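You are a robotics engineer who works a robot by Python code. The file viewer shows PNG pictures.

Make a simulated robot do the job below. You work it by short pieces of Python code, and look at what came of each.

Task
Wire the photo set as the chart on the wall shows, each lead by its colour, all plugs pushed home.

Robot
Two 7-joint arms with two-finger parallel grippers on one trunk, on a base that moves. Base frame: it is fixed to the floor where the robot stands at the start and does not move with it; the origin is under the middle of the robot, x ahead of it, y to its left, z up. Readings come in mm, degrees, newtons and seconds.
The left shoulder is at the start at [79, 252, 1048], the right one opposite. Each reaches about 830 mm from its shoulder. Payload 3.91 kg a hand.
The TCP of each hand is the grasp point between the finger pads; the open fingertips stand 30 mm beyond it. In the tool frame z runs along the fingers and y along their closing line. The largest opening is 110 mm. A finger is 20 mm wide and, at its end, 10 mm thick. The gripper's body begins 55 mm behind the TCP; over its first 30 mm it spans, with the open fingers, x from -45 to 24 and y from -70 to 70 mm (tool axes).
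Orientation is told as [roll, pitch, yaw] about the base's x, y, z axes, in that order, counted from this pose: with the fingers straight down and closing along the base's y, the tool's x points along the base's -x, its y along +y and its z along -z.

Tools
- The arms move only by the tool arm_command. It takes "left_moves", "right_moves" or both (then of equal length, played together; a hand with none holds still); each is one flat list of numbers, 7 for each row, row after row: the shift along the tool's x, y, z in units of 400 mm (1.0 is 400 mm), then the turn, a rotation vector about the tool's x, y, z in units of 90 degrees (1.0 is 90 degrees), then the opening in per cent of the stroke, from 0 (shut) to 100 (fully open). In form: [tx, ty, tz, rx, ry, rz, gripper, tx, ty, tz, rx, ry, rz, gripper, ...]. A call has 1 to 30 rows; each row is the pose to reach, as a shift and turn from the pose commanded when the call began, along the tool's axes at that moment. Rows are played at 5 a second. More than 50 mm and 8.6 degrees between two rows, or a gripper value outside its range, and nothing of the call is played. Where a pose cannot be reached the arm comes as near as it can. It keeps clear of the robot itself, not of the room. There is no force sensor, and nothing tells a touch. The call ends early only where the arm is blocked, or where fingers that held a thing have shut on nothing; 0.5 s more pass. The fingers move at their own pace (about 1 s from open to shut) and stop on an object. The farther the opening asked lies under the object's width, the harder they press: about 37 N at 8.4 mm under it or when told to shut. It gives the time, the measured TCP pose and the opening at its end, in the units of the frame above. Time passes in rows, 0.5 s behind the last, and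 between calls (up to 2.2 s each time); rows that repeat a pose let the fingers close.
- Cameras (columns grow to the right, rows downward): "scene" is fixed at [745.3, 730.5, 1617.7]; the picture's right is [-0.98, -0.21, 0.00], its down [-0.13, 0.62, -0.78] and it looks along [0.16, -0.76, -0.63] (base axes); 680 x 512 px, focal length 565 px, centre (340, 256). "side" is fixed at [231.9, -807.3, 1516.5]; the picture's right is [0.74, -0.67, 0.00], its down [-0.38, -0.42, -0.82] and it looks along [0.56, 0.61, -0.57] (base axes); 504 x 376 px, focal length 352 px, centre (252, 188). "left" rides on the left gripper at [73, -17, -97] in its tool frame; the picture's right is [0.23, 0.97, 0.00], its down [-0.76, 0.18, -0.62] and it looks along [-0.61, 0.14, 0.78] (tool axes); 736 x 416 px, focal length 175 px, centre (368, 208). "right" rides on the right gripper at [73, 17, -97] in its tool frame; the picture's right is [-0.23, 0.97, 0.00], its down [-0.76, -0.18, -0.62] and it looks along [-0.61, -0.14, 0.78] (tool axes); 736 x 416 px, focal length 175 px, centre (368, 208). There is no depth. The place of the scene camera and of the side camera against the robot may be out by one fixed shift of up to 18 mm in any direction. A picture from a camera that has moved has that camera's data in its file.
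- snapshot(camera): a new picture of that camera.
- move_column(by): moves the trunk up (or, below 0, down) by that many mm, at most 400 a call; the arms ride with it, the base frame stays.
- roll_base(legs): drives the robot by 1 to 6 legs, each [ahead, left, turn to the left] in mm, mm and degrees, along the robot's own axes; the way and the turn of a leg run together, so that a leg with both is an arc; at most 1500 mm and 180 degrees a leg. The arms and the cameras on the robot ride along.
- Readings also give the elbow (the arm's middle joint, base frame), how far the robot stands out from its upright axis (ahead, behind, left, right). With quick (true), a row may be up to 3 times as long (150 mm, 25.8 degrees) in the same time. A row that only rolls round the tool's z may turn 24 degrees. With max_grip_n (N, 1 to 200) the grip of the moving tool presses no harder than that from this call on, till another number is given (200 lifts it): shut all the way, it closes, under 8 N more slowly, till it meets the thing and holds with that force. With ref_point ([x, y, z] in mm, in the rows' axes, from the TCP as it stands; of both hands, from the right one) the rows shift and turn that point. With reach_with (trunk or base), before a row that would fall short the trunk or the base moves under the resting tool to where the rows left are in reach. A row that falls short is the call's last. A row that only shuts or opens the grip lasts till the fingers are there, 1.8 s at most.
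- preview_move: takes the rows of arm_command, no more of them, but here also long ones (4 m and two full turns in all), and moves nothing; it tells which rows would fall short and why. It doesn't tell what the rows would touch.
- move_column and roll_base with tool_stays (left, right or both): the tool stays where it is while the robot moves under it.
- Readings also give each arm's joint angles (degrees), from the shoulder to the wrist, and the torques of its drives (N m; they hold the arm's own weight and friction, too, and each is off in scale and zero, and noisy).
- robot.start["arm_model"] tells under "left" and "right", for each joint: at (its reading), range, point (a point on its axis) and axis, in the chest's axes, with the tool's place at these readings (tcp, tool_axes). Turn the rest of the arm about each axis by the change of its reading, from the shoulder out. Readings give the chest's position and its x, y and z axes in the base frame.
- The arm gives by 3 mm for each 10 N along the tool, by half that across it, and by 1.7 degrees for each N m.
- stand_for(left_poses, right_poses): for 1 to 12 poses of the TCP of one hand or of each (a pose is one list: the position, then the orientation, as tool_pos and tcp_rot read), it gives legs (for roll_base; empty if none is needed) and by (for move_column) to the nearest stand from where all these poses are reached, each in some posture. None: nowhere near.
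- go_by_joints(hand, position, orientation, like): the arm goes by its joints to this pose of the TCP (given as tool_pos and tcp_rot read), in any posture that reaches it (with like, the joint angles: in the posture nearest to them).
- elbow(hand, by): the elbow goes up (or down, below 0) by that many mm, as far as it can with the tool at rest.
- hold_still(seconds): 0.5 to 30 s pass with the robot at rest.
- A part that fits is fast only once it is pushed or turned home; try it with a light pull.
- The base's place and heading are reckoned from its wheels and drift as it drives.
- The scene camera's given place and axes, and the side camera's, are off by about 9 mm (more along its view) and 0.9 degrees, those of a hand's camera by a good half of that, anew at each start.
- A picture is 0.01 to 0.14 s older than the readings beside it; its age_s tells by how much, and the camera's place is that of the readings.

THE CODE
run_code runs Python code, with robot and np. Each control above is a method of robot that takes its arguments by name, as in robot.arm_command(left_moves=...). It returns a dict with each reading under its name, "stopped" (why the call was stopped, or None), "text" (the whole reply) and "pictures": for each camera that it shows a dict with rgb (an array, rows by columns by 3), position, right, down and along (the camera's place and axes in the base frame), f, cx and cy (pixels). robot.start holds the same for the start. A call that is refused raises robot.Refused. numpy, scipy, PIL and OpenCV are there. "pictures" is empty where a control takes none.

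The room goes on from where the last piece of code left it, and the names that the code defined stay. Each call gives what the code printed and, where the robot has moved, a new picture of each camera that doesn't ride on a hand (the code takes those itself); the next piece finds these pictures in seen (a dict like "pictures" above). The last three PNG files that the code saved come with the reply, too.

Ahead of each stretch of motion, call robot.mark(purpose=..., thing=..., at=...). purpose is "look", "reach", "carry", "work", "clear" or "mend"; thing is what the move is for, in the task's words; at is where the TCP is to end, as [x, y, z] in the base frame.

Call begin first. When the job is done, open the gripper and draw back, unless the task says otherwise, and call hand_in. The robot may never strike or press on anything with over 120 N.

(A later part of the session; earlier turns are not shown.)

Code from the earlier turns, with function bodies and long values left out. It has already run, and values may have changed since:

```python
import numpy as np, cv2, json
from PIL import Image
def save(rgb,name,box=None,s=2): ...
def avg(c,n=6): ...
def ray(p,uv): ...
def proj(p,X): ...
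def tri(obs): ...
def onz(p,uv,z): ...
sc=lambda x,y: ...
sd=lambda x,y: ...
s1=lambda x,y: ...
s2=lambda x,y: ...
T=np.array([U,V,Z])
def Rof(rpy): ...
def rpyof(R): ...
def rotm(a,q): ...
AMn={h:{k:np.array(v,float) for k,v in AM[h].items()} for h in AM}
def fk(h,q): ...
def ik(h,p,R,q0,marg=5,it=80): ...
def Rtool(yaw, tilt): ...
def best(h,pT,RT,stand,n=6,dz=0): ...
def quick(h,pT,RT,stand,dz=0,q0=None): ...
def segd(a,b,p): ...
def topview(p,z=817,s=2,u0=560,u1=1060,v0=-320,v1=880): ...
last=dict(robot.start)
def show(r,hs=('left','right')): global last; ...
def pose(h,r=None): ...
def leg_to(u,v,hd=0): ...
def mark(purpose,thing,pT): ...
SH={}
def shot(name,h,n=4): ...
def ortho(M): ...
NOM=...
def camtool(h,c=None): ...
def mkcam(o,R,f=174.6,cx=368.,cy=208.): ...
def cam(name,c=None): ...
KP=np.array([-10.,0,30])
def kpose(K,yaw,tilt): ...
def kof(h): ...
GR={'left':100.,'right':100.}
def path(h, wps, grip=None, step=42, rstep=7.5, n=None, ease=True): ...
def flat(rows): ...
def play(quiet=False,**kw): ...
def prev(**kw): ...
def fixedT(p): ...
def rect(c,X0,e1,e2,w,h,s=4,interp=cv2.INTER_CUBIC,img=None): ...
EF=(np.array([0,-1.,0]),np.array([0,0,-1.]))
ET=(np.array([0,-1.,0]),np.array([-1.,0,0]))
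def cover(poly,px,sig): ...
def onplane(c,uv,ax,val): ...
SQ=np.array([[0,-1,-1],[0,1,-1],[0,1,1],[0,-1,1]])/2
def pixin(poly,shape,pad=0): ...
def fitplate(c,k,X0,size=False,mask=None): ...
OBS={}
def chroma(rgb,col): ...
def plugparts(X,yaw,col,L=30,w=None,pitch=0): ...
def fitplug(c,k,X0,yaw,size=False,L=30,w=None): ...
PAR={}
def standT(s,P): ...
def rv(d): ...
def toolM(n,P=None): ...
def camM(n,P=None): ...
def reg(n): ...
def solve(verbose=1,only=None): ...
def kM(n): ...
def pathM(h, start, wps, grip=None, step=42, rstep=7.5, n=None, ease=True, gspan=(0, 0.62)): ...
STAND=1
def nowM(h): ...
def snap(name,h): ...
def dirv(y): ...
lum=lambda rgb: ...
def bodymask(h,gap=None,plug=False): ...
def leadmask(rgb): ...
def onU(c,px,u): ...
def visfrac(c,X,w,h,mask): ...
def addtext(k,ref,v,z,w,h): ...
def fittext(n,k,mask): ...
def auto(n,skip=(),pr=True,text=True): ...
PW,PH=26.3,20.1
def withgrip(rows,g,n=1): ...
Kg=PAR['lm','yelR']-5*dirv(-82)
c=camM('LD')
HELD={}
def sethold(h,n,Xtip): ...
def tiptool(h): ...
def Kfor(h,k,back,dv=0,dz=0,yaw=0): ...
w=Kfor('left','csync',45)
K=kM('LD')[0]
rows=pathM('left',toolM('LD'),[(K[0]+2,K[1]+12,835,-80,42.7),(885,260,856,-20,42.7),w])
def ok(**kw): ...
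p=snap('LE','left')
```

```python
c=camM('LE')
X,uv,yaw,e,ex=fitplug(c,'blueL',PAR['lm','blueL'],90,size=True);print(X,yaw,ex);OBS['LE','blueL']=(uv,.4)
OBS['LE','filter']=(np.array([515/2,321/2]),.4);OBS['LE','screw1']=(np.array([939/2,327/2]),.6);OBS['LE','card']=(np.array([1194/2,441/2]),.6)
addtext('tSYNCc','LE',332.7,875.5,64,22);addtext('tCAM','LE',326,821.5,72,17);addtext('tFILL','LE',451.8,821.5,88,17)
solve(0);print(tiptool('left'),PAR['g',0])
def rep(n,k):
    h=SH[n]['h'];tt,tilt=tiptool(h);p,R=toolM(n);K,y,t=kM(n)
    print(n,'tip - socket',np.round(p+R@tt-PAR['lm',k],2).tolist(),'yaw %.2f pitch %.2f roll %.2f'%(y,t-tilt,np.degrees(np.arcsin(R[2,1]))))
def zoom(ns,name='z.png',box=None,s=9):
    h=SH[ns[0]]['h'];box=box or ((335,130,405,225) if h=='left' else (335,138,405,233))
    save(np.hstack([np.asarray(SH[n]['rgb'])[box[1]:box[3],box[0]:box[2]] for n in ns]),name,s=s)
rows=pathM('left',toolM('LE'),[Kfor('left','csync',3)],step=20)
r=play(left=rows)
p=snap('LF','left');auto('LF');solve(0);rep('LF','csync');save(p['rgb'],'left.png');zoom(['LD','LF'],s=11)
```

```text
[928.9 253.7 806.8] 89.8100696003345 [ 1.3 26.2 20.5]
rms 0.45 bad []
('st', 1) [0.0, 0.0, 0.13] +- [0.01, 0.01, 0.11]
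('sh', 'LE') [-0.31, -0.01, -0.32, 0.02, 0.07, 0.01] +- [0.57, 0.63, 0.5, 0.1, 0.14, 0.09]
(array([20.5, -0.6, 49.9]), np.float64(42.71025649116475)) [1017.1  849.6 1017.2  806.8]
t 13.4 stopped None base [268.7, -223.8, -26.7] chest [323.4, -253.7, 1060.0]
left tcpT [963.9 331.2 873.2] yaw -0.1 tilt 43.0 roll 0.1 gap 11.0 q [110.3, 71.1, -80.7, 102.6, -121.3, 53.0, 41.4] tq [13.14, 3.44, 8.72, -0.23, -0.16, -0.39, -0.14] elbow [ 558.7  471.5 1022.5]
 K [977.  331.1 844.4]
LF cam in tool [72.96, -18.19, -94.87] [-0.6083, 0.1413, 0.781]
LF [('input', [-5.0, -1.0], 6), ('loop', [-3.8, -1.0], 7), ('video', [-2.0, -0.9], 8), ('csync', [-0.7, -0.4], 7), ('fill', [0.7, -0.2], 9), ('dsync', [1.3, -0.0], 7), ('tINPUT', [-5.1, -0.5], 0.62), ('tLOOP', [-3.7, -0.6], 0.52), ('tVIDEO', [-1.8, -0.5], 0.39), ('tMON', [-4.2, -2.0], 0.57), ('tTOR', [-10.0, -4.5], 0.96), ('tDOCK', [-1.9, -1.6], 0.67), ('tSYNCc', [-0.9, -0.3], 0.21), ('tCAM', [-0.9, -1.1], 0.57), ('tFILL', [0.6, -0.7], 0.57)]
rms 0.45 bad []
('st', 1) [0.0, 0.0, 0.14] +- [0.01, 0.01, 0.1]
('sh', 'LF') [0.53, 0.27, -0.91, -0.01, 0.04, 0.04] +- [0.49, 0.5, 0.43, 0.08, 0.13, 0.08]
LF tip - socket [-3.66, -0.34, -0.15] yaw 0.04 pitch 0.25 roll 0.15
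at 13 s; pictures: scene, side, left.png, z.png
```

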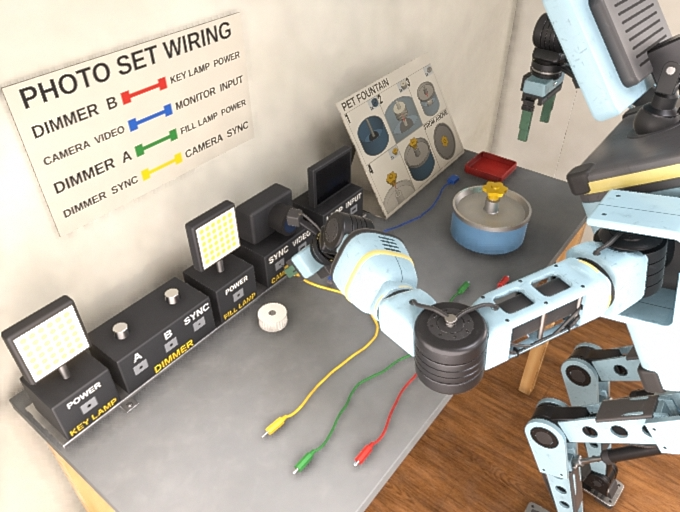

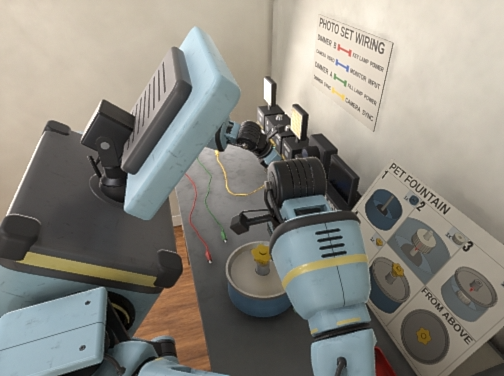

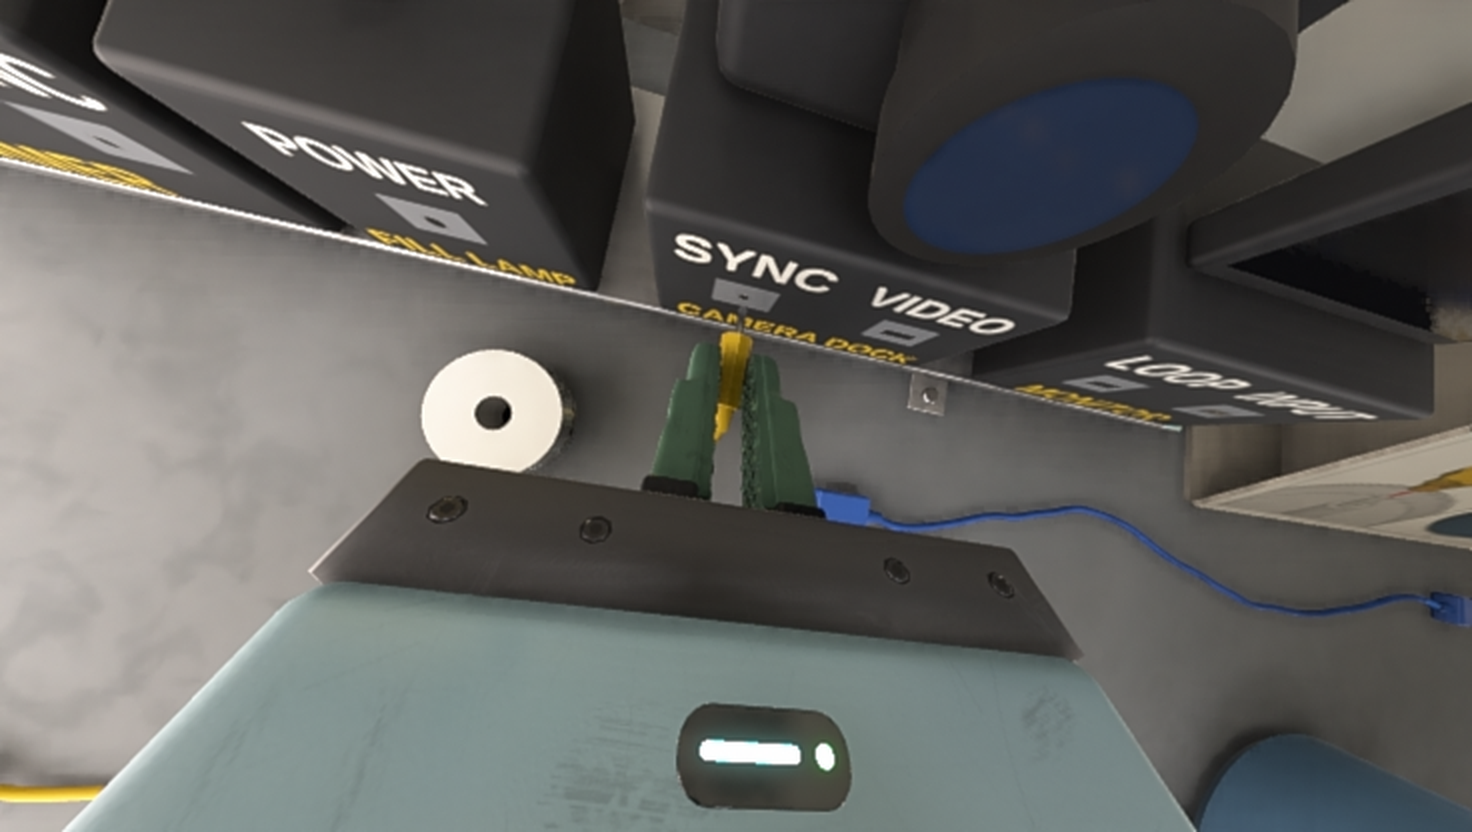

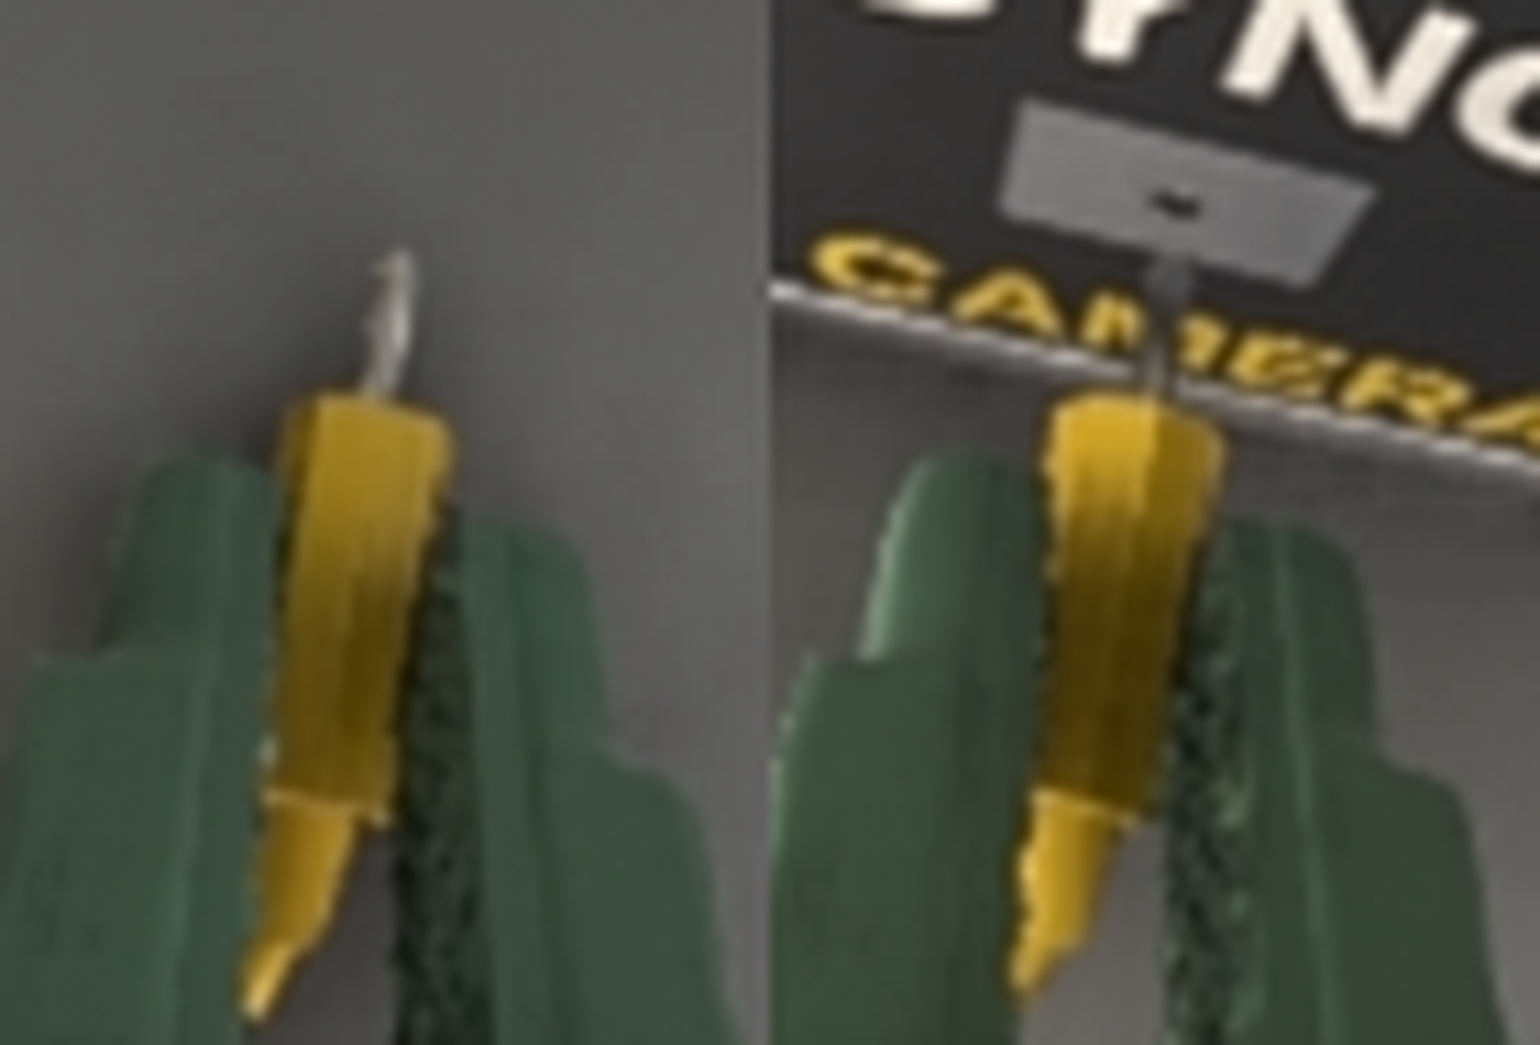

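```python
def shift(h,ds,grip=None):
    # straight shifts (map axes), cumulative list
    p,R=nowM(h);g=GR[h]
    return np.array([np.r_[R.T@np.array(d[:3],float)/400,0,0,0,(d[3] if len(d)>3 else g)] for d in ds])
w=Kfor('left','csync',-14);mark('work','yellow lead plug into CAMERA SYNC',kpose(w[:3],*w[3:])[0])
r=play(left=shift('left',[(2,.3,.1),(4.5,.3,.1),(7,.3,.1),(9,.3,.1)]))
p=snap('LG','left');auto('LG',skip=['csync']);solve(0);rep('LG','csync');zoom(['LF','LG'],s=11)
```

```text
t 14.4 stopped None base [268.7, -223.8, -26.7] chest [323.2, -253.4, 1060.0]
left tcpT [973.  331.5 872. ] yaw -0.0 tilt 42.8 roll 0.1 gap 10.9 q [110.5, 69.8, -80.4, 100.7, -120.7, 53.1, 40.4] tq [13.83, 2.41, 9.67, -0.43, -0.54, -0.86, -0.09] elbow [ 564.8  466.7 1020.2]
 K [986.  331.5 843.2]
LG cam in tool [73.51, -17.26, -96.5] [-0.6067, 0.1395, 0.7827]
LG [('input', [3.2, 1.0], 5), ('loop', [2.1, 1.0], 6), ('video', [0.5, 0.8], 7), ('fill', [-1.9, 1.0], 8), ('dsync', [-3.3, 1.0], 6), ('tINPUT', [-0.1, 0.1], 0.73), ('tLOOP', [1.9, 0.6], 0.55), ('tVIDEO', [0.5, 0.5], 0.43), ('tMON', [1.4, 0.4], 0.72), ('tTOR', [-1.4, -3.4], 0.98), ('tDOCK', [0.6, 1.5], 0.79), ('tSYNCc', [-0.3, 0.6], 0.24), ('tCAM', [-0.4, 0.7], 0.79), ('tFILL', [-2.1, 3.4], 0.58)]
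rms 0.45 bad []
('st', 1) [0.0, 0.0, 0.16] +- [0.01, 0.01, 0.09]
('sh', 'LG') [-0.53, 0.37, 0.7, 0.01, -0.01, 0.01] +- [0.42, 0.43, 0.39, 0.07, 0.14, 0.07]
LG tip - socket [4.1, 0.29, 0.33] yaw 0.13 pitch 0.10 roll 0.14
at 14 s; pictures: scene, side, z.png
```

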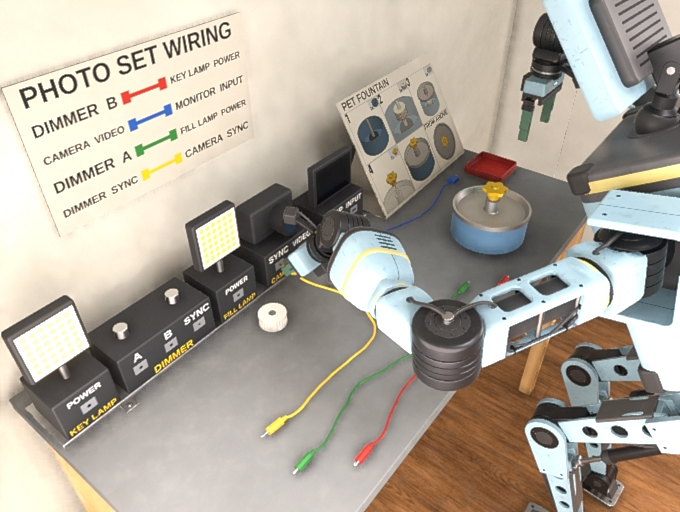

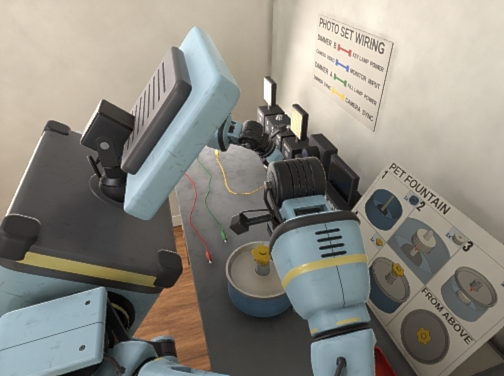

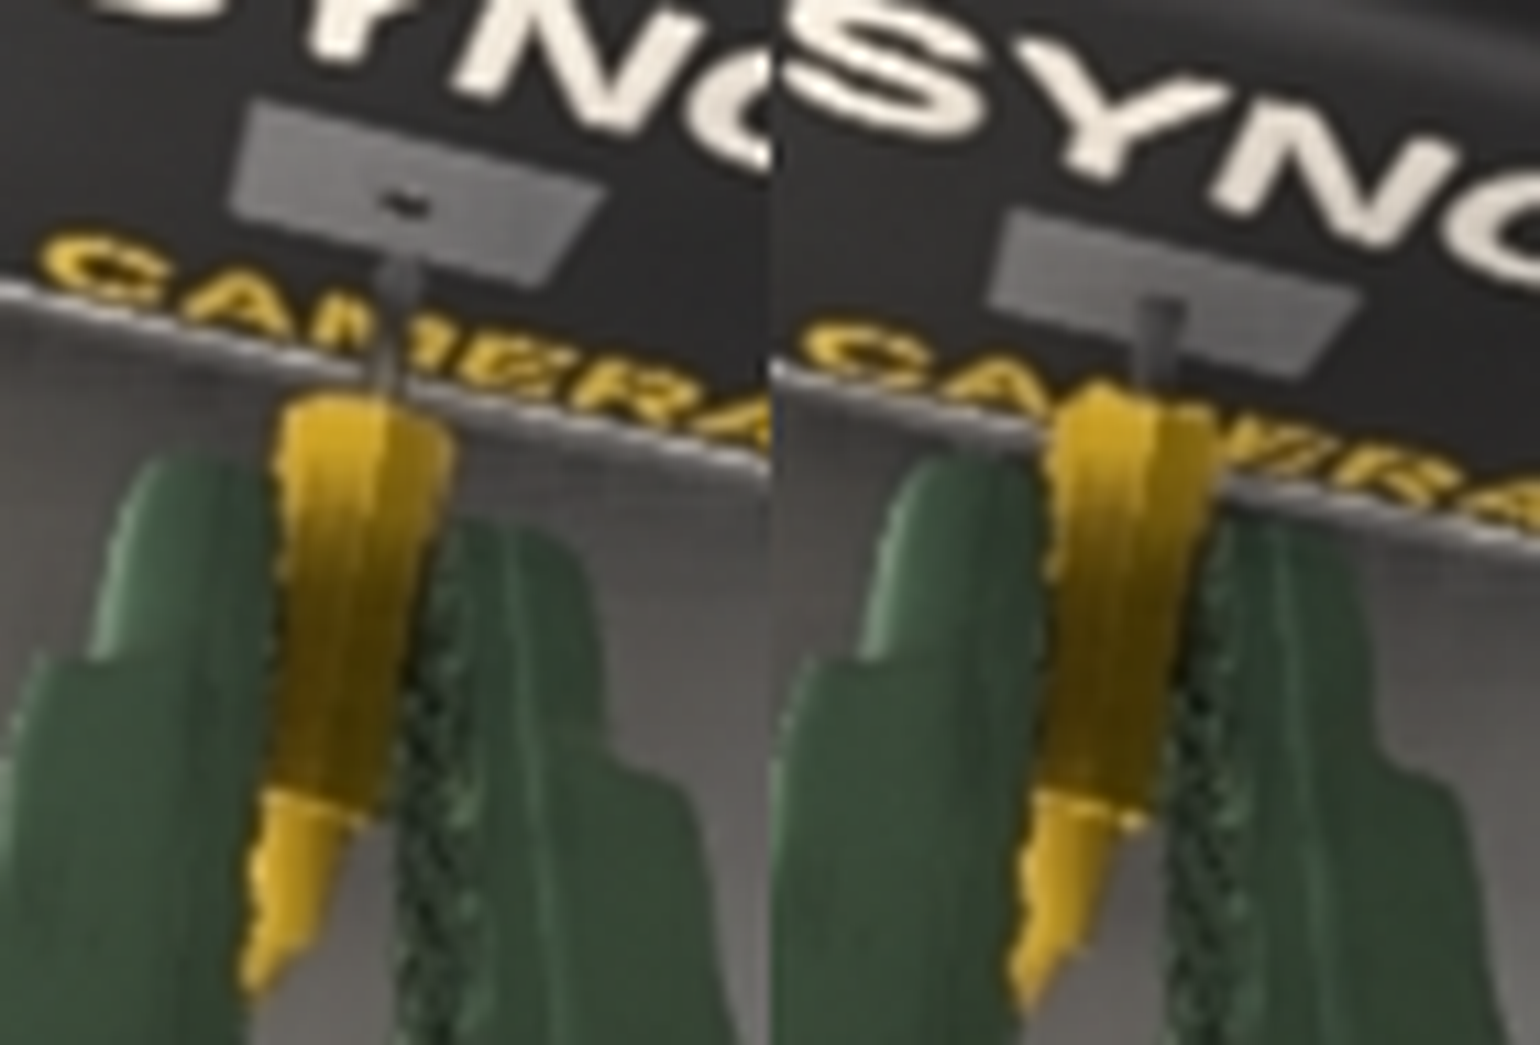

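```python
def jac(h,q):
    t,R,ps,ax=fk(h,q);C=T@np.array(last['chest axes']).T;t=t+R@np.array([0,0,35.])
    return np.cross(ax,t-ps)@C.T/1000
def force(h,tq0):
    # force the hand puts on the thing (map axes), from the change of the torques
    d=np.array(last[h+'_joint torques'])-np.array(tq0);J=jac(h,last[h+'_joint angles']);w=np.array([.5,1,1,1,2,2,2])
    F=np.linalg.lstsq(J*w[:,None],d*w,rcond=None)[0];print('force',F,'res',np.round(d-J@F,2).tolist());return F
tE=np.array([11.23,4.17,8.87,0.55,-0.27,-0.41,-0.19]);tF=np.array([13.14,3.44,8.72,-0.23,-0.16,-0.39,-0.14])
force('left',tF+(tF-tE)*8/41)
r=play(left=shift('left',[(3,0,0),(6,0,-.1),(9,0,-.3),(11.5,0,-.7),(13.5,0,-1.2)]))
force('left',tF+(tF-tE)*17.5/41)
p=snap('LH','left');auto('LH',skip=['csync'],pr=False);solve(0);rep('LH','csync');zoom(['LG','LH'],s=11)
```

```text
force [ 3.4 -0.5  0.4] res [-0.62, -0.07, 0.16, 0.16, -0.14, 0.07, 0.04]
t 15.6 stopped None base [268.6, -223.8, -26.7] chest [322.5, -252.9, 1059.9]
left tcpT [983.3 332.  872.9] yaw -0.1 tilt 42.5 roll 0.2 gap 10.9 q [110.6, 67.9, -80.1, 97.7, -119.5, 53.2, 38.6] tq [15.18, 1.29, 10.05, -1.62, -1.15, -1.66, -0.15] elbow [ 574.1  462.2 1020.5]
 K [996.2 331.8 844. ]
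force [11.1 -0.  -1.1] res [-0.38, -0.0, -0.0, 0.28, -0.2, 0.03, -0.03]
LH cam in tool [73.07, -17.41, -96.71] [-0.6066, 0.1414, 0.7823]
rms 0.44 bad []
('st', 1) [0.0, 0.0, 0.17] +- [0.01, 0.01, 0.09]
('sh', 'LH') [-0.46, 0.08, 0.06, 0.01, 0.01, -0.03] +- [0.38, 0.39, 0.35, 0.07, 0.14, 0.06]
LH tip - socket [14.29, 0.32, 0.32] yaw 0.04 pitch -0.23 roll 0.21
at 16 s; pictures: scene, side, z.png
```

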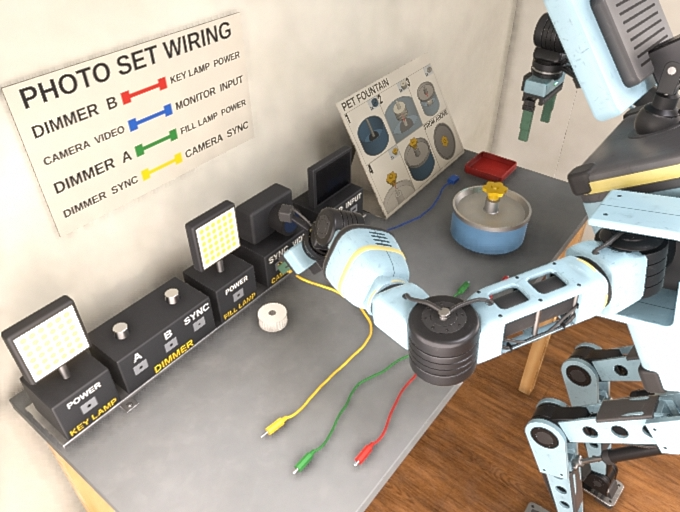

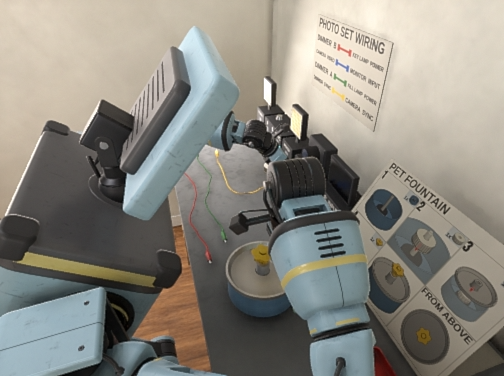

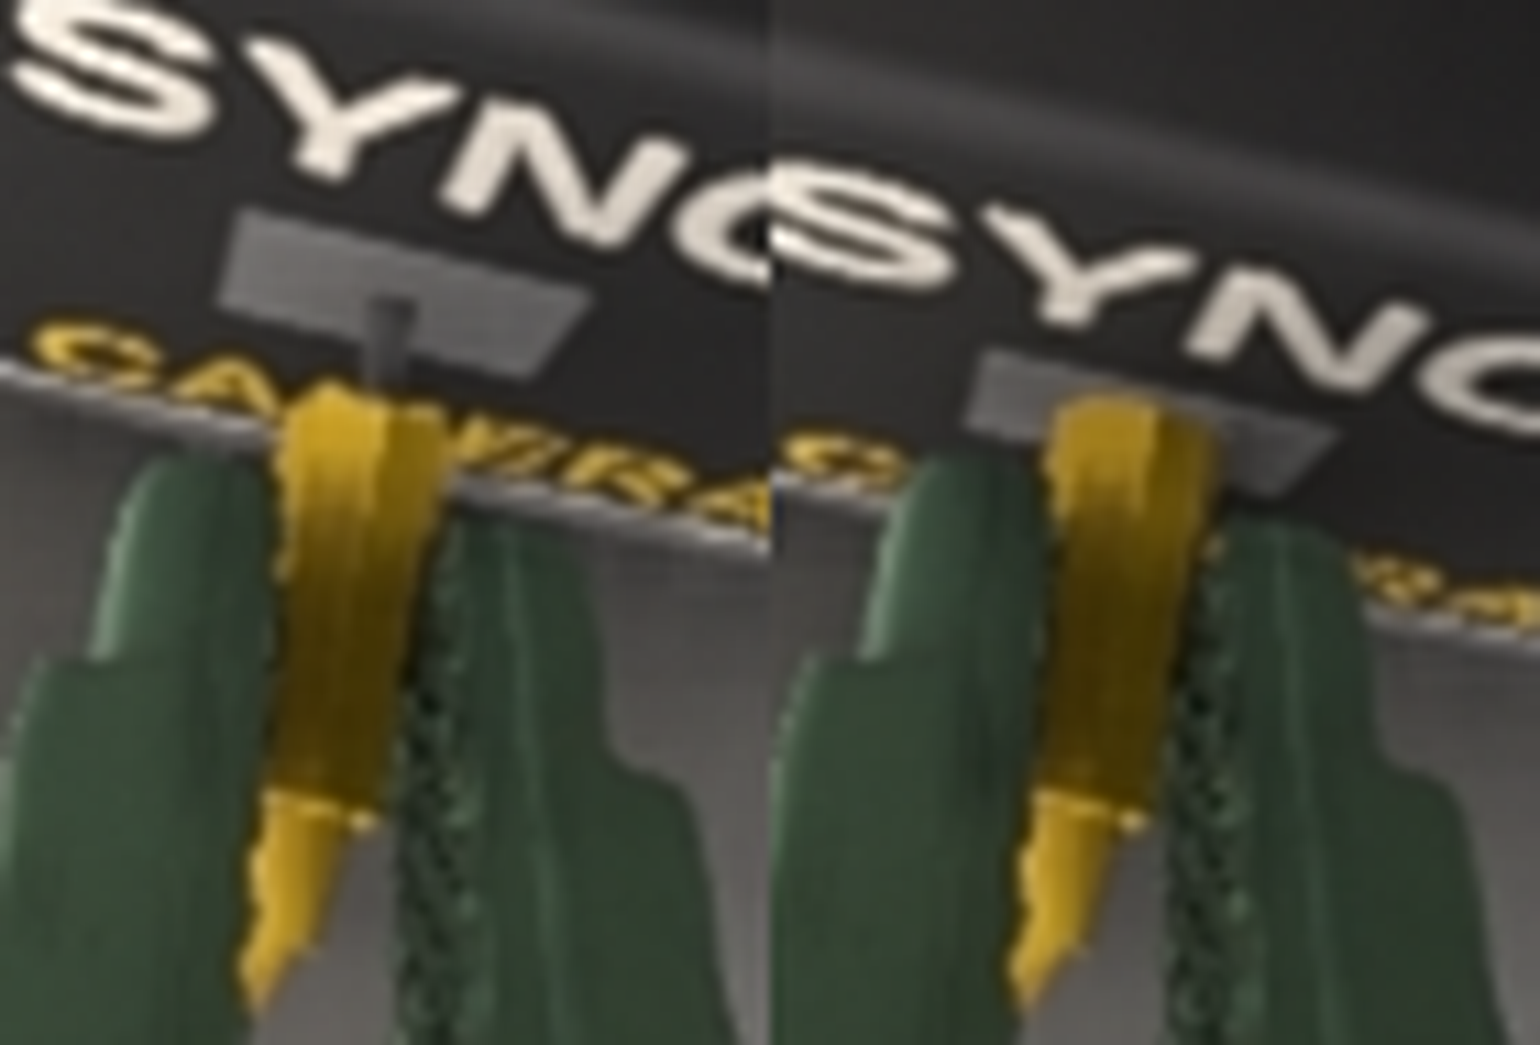

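```python
def over(n,segs,box,s=14):
    c=camM(n);im=Image.fromarray(np.asarray(c['rgb']).astype(np.uint8)).crop(box);im=np.array(im.resize((im.width*s,im.height*s),Image.LANCZOS))
    for X in segs:
        q=(proj(c,np.array(X))-box[:2])*s-.5;cv2.polylines(im,[q.round().astype(np.int32)],True,(255,0,255),1,cv2.LINE_AA)
    return im
def homeview(n,k,col='y',L=30.5):
    X=PAR['lm',k];b=plugparts(X-[L/2,0,0],0,col,L)[0];m=len(b)//2;q=proj(camM(n),X-[15,0,0]).round().astype(int)
    return over(n,[b[:m],b[m:],X+SQ*[0,PW,PH]],(q[0]-26,q[1]-34,q[0]+26,q[1]+34))
r=play(left=shift('left',[(-3,0,.9),(-5.7,0,1.3)]))
force('left',tF+(tF-tE)*17.5/41)
p=snap('LI','left');auto('LI',skip=['csync'],pr=False);solve(0);rep('LH','csync');rep('LI','csync')
save(np.hstack([homeview(n,'csync') for n in('LH','LI')]),'z.png',s=1)
```

```text
t 16.3 stopped None base [267.9, -223.4, -26.7] chest [323.3, -253.7, 1059.1]
left tcpT [983.2 331.9 872.6] yaw -0.2 tilt 42.8 roll 0.1 gap 10.9 q [110.4, 68.3, -80.0, 98.4, -120.2, 53.0, 39.1] tq [13.83, 3.6, 9.55, 0.39, -0.49, -0.87, -0.09] elbow [ 573.5  462.  1021.5]
 K [996.3 331.8 843.8]
force [-0.8 -0.3  2.4] res [-1.36, 0.43, -0.12, 0.64, -0.3, -0.26, 0.03]
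LI cam in tool [71.88, -16.25, -97.73] [-0.6069, 0.1412, 0.7822]
rms 0.44 bad []
('st', 1) [0.0, 0.0, 0.19] +- [0.01, 0.01, 0.08]
('sh', 'LI') [-0.41, 0.06, 0.13, 0.02, 0.01, 0.1] +- [0.35, 0.35, 0.32, 0.06, 0.14, 0.06]
LH tip - socket [14.28, 0.33, 0.32] yaw 0.04 pitch -0.23 roll 0.22
LI tip - socket [14.27, 0.32, 0.38] yaw 0.05 pitch 0.08 roll 0.12
at 16 s; pictures: scene, side, z.png
```

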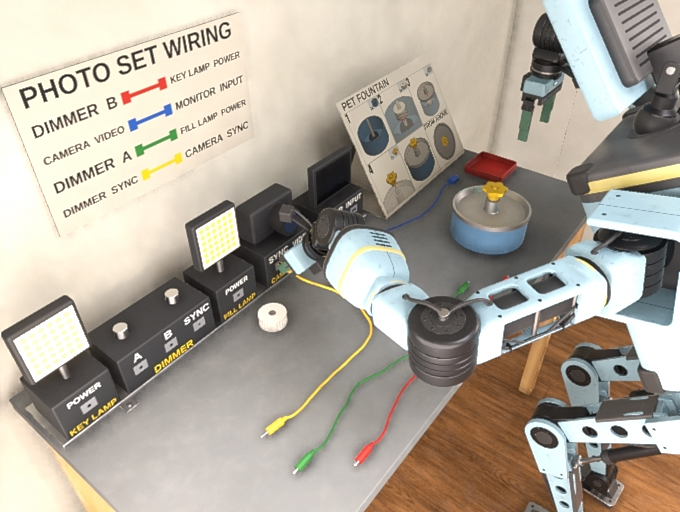

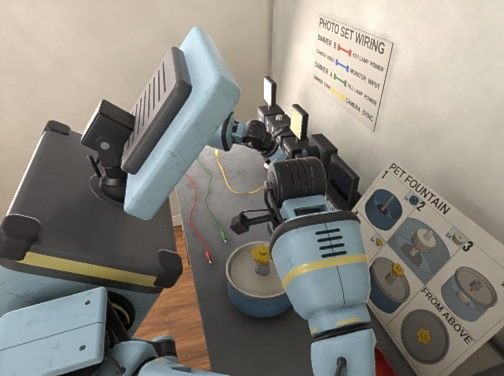

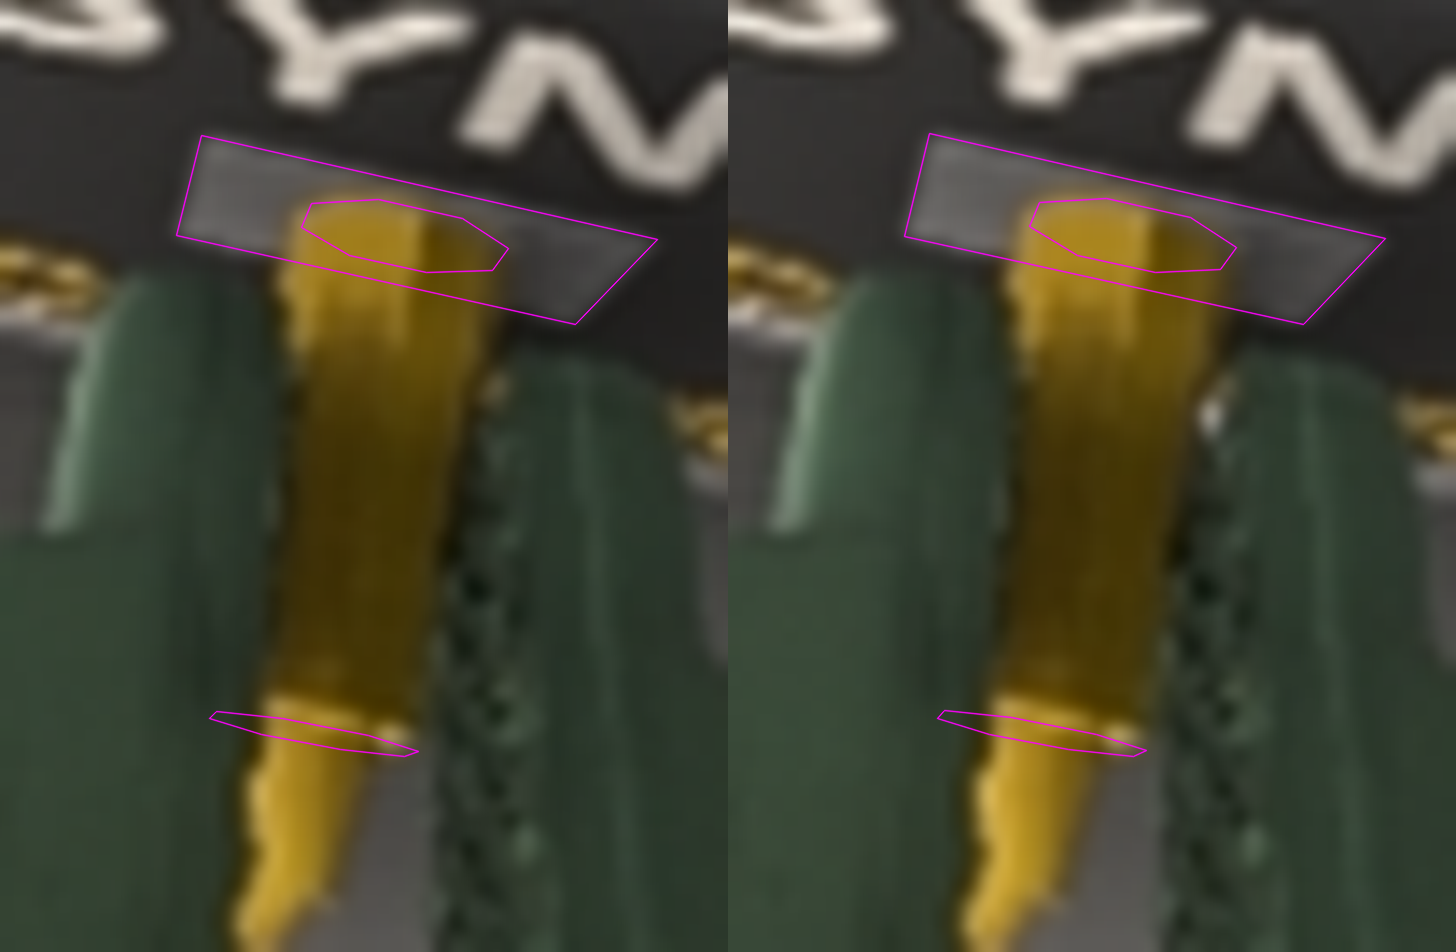

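```python
r=play(left=shift('left',[(-1.5,0,.1)]))
force('left',tF+(tF-tE)*17.5/41)
p=snap('LJ','left');auto('LJ',skip=['csync'],pr=False);solve(0);rep('LI','csync');rep('LJ','csync')
save(np.hstack([homeview(n,'csync') for n in('LI','LJ')]),'z.png',s=1)
```

```text
t 16.5 stopped None base [267.8, -223.4, -26.7] chest [323.2, -253.7, 1059.1]
left tcpT [983.2 331.9 872.6] yaw -0.1 tilt 42.9 roll 0.1 gap 10.9 q [110.4, 68.4, -80.0, 98.5, -120.4, 53.0, 39.3] tq [13.01, 3.69, 8.94, 1.32, 0.04, -0.62, -0.15] elbow [ 573.5  462.  1021.5]
 K [996.2 331.8 843.8]
force [-4.8 -1.4  2.5] res [-1.47, 0.54, -0.15, 0.61, -0.24, -0.35, -0.03]
LJ cam in tool [73.03, -18.0, -96.93] [-0.6067, 0.1423, 0.782]
rms 0.43 bad []
('st', 1) [0.0, 0.0, 0.19] +- [0.01, 0.01, 0.08]
('sh', 'LJ') [-0.31, 0.05, 0.02, -0.03, 0.0, -0.04] +- [0.32, 0.32, 0.3, 0.06, 0.13, 0.06]
LI tip - socket [14.27, 0.32, 0.38] yaw 0.06 pitch 0.08 roll 0.12
LJ tip - socket [14.26, 0.3, 0.36] yaw 0.08 pitch 0.19 roll 0.10
at 17 s; pictures: scene, side, z.png
```

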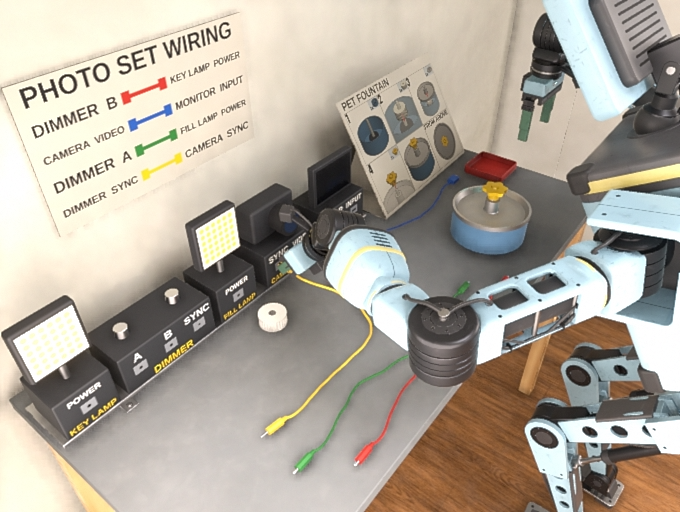

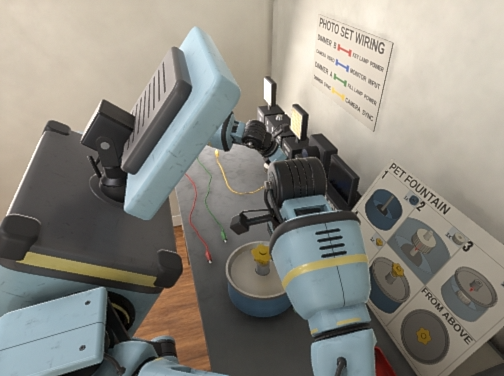

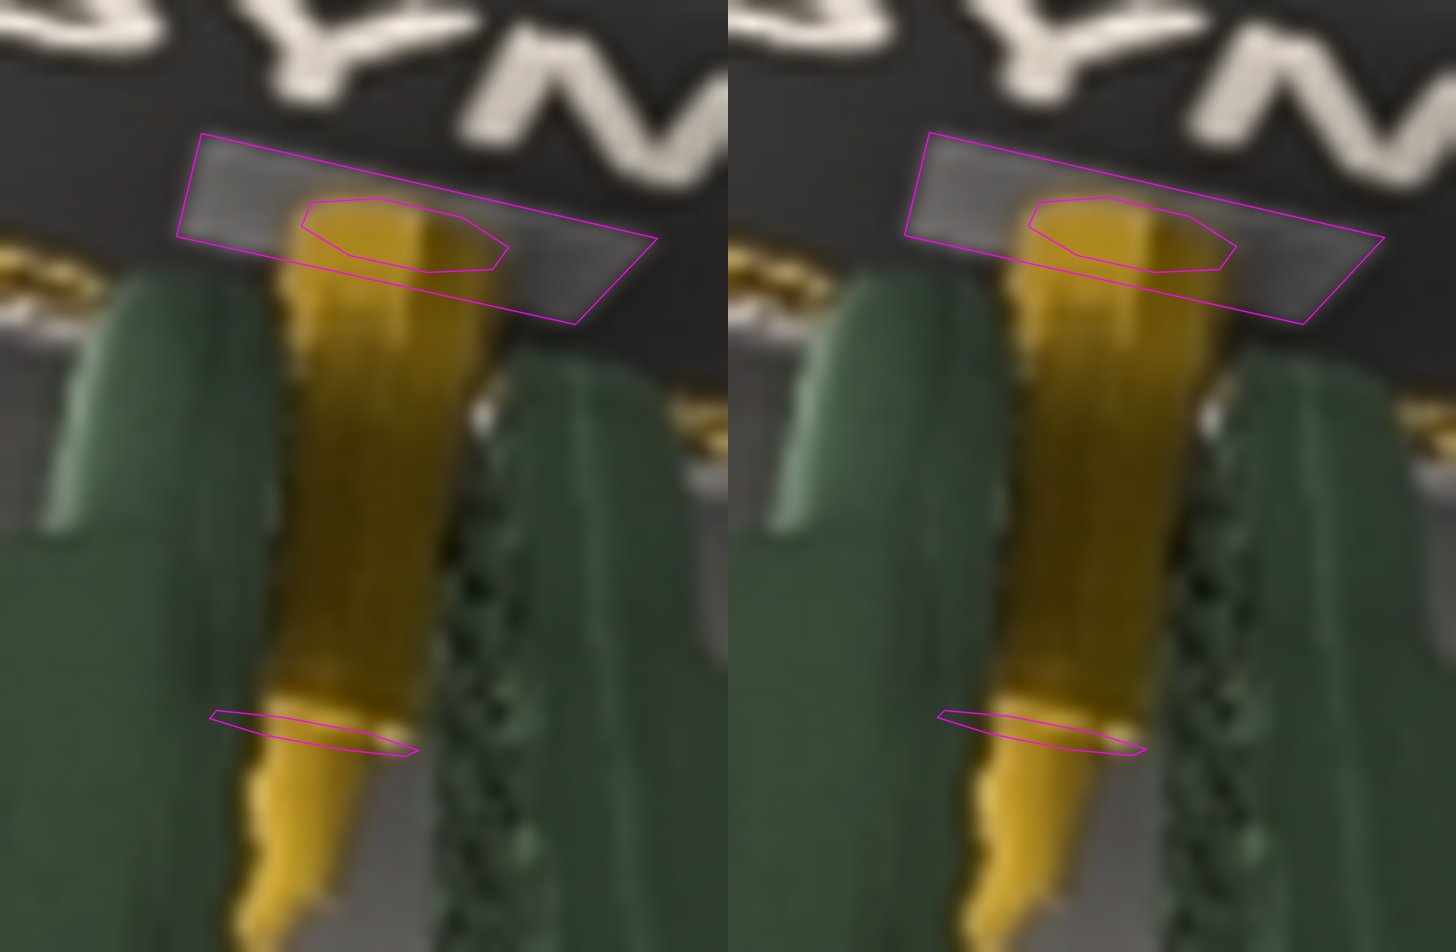

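```python
for n in('LH','LI'):
    for k in [k for k in OBS if k[0]==n]: OBS.pop(k)
c=mkcam(*camtool('left'))
for uv in[(420,459),(1012,548),(310,570),(1084,656)]:
    print(uv,onplane(c,np.array(uv)/2,2,-55),onplane(c,np.array(uv)/2,0,24),onplane(c,np.array(uv)/2,0,20))
print('cardtop',tri([(camM('S0'),sc(840,258)),(camM('D0'),sd(1137,443))]))
print('card flower',tri([(camM('S0'),sc(1112,353)),(camM('D0'),sd(1277,1242)),(camM('RA'),(716/2,507/2))]))
print('card far corner',tri([(camM('S0'),sc(1163,380)),(camM('LA'),(299/2,431/2)),(camM('RA'),(659/2,466/2))]))
print(PAR['lm','card'],PAR['lm','blueR'])
save(np.vstack([rect(camM(n),(930,-200,807),*ET,420,140,3.5) for n in('RA','S0','D0')]),'z.png',s=1)
```

```text
(420, 459) [ 21.7 -56.3 -55. ] [ 24.  -54.5 -56.7] [ 20.  -57.7 -53.7]
(1012, 548) [ 22.4  55.3 -55. ] [ 24.   53.1 -56.3] [ 20.   58.6 -53.2]
(310, 570) [-24.1 -92.3 -55. ] [ 24.  -54.5 -74.6] [ 20.  -57.6 -73. ]
(1084, 656) [-25.4 121.2 -55. ] [ 24.   53.1 -74.9] [ 20.   58.6 -73.3]
cardtop (array([1121.6,    7.6, 1064.3]), [array([0.1, 0.2]), array([ 0.2, -0.2])])
card flower (array([1011.8, -340. ,  860.4]), [array([-0.1, -0.1]), array([-0.1, -0. ]), array([-0.1, -0. ])])
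card far corner (array([ 978.4, -412.2,  806.8]), [array([ 0.1, -0.2]), array([ 0.3, -0.3]), array([0. , 0.1])])
[972.1   2.6 800.3] [ 930.1 -255.1  806.8]
at 17 s; pictures: z.png
```

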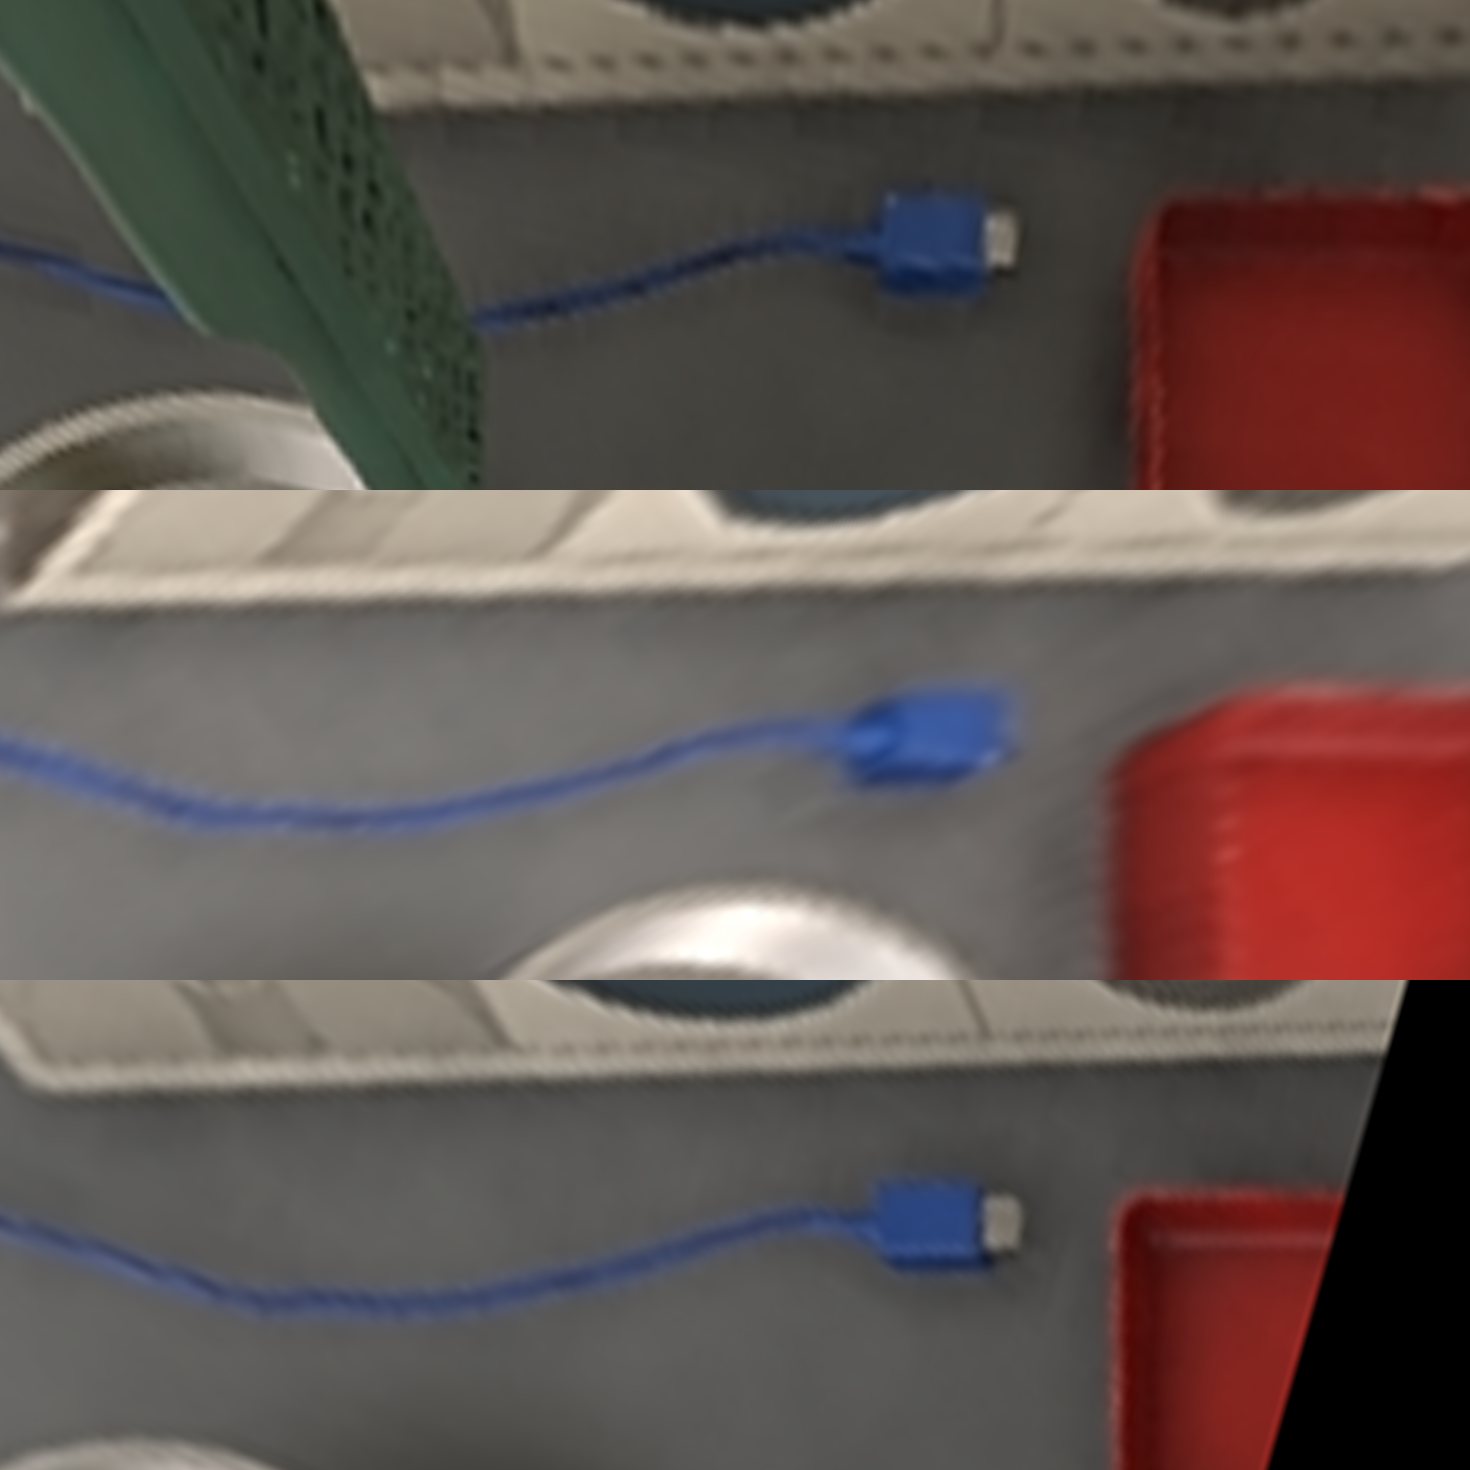

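```python
def obst(X):
    X=np.atleast_2d(X);out={}
    def cyl(u,v,r,z): return np.hypot(np.maximum(np.hypot(X[:,0]-u,X[:,1]-v)-r,0),np.maximum(X[:,2]-z,0))
    def box(lo,hi): return np.linalg.norm(np.maximum(np.maximum(np.array(lo)-X,X-np.array(hi)),0),axis=1)
    out['bowl']=cyl(747,-90,95,888);out['flower']=cyl(747,-90,30,936);out['filter']=cyl(950,429,29,826)
    out['dev']=box((1017,35,800),(1130,835,897));out['lens']=box((1013,260,900),(1100,325,966));out['panels']=box((1045,45,897),(1100,840,1028))
    d=np.maximum(((973+(X[:,2]-803)*.57)-X[:,0])*.869,0);out['card']=np.hypot(d,np.maximum(X[:,1]-5,0));out['table']=np.hypot(np.maximum(X[:,2]-801,0),np.maximum(588-X[:,0],0))
    return out
def check(h,start,rows):
    p0,R0_=start;Rs,ts=standT(STAND,PAR);C=Rs@T@np.array(last['chest axes']).T;cp=Rs@T@np.array(last['chest position'])+ts
    q=np.array(last[h+'_joint angles']);best={};mm=99;rg=AMn[h]['range']
    oh='left' if h=='right' else 'right';t,Ro,ps,_=fk(oh,last[oh+'_joint angles'])
    O=np.array([cp+C@x for x in [t+Ro@[0,0,10],t+Ro@[0,0,-70],t+Ro@[73,0,-97],ps[5],(ps[5]+ps[3])/2,ps[3]]]);Or=np.array([45,65,25,60,65,60])
    for i,r in enumerate(rows):
        p=p0+R0_@r[:3]*400;R=R0_@rv(r[3:6]*90);q,e=ik(h,C.T@(p-cp),C.T@R,q,marg=2,it=20);el=cp+C@fk(h,q)[2][3];w=p-190*R[:,2]
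        mm=min(mm,np.min(np.minimum(q-rg[:,0],rg[:,1]-q)))
        S=[(p+R@[x,y,z],0) for x in(-24,24) for y in(-57,57) for z in(-55,-100)]+[(p+R@[-45,y,-65],0) for y in(-25,25)]+[(p+R@(NOM[h][0]+[8,0,-10]),25),(p+R@[0,0,-135],45),(w,60),(.7*w+.3*el,68),(.4*w+.6*el,60),(el,65)]
        X=np.array([s[0] for s in S]);rad=np.array([s[1] for s in S]);ds=obst(X);ds['other']=(np.linalg.norm(X[:,None]-O,axis=2)-Or).min(1)
        F=obst(np.array([p+R@[x,y,30] for x in(-10,10) for y in(-32,32)]))
        for k,d in ds.items(): best[k]=min(best.get(k,999),(d-rad).min())
        for k,d in F.items(): best['f_'+k]=min(best.get('f_'+k,999),d.min())
    print('rows',len(rows),'joint margin',round(mm),{k:round(v) for k,v in best.items() if v<60})
K=kM('LJ')[0]
r1=pathM('left',toolM('LJ'),[(K[0]-22,K[1],K[2]+32,0,43)],n=2);r1[:,6]=35
r1=np.r_[shift('left',[(1.8,0,-.3,35)]),r1]
s1_=kpose((K[0]-22,K[1],K[2]+32),0,43)
wp=[(925,270,905,-12,43),(905,40,905,-68,43),(927,-222,842,-89,43)]
g=GR['left'];GR['left']=35;rows=pathM('left',s1_,wp,grip=38);check('left',s1_,rows);GR['left']=g
ok(left=pathM('left',toolM('LJ'),[(K[0]-22,K[1],K[2]+32,0,43)]+wp+[(930,-250,801,-89,43)]))
```

```text
rows 18 joint margin 26 {'bowl': 30, 'card': 37, 'f_bowl': 38, 'f_dev': 40, 'f_lens': 39, 'f_card': 31, 'f_table': 41}
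every row is in reach
at 17 s; pictures: scene, side
```

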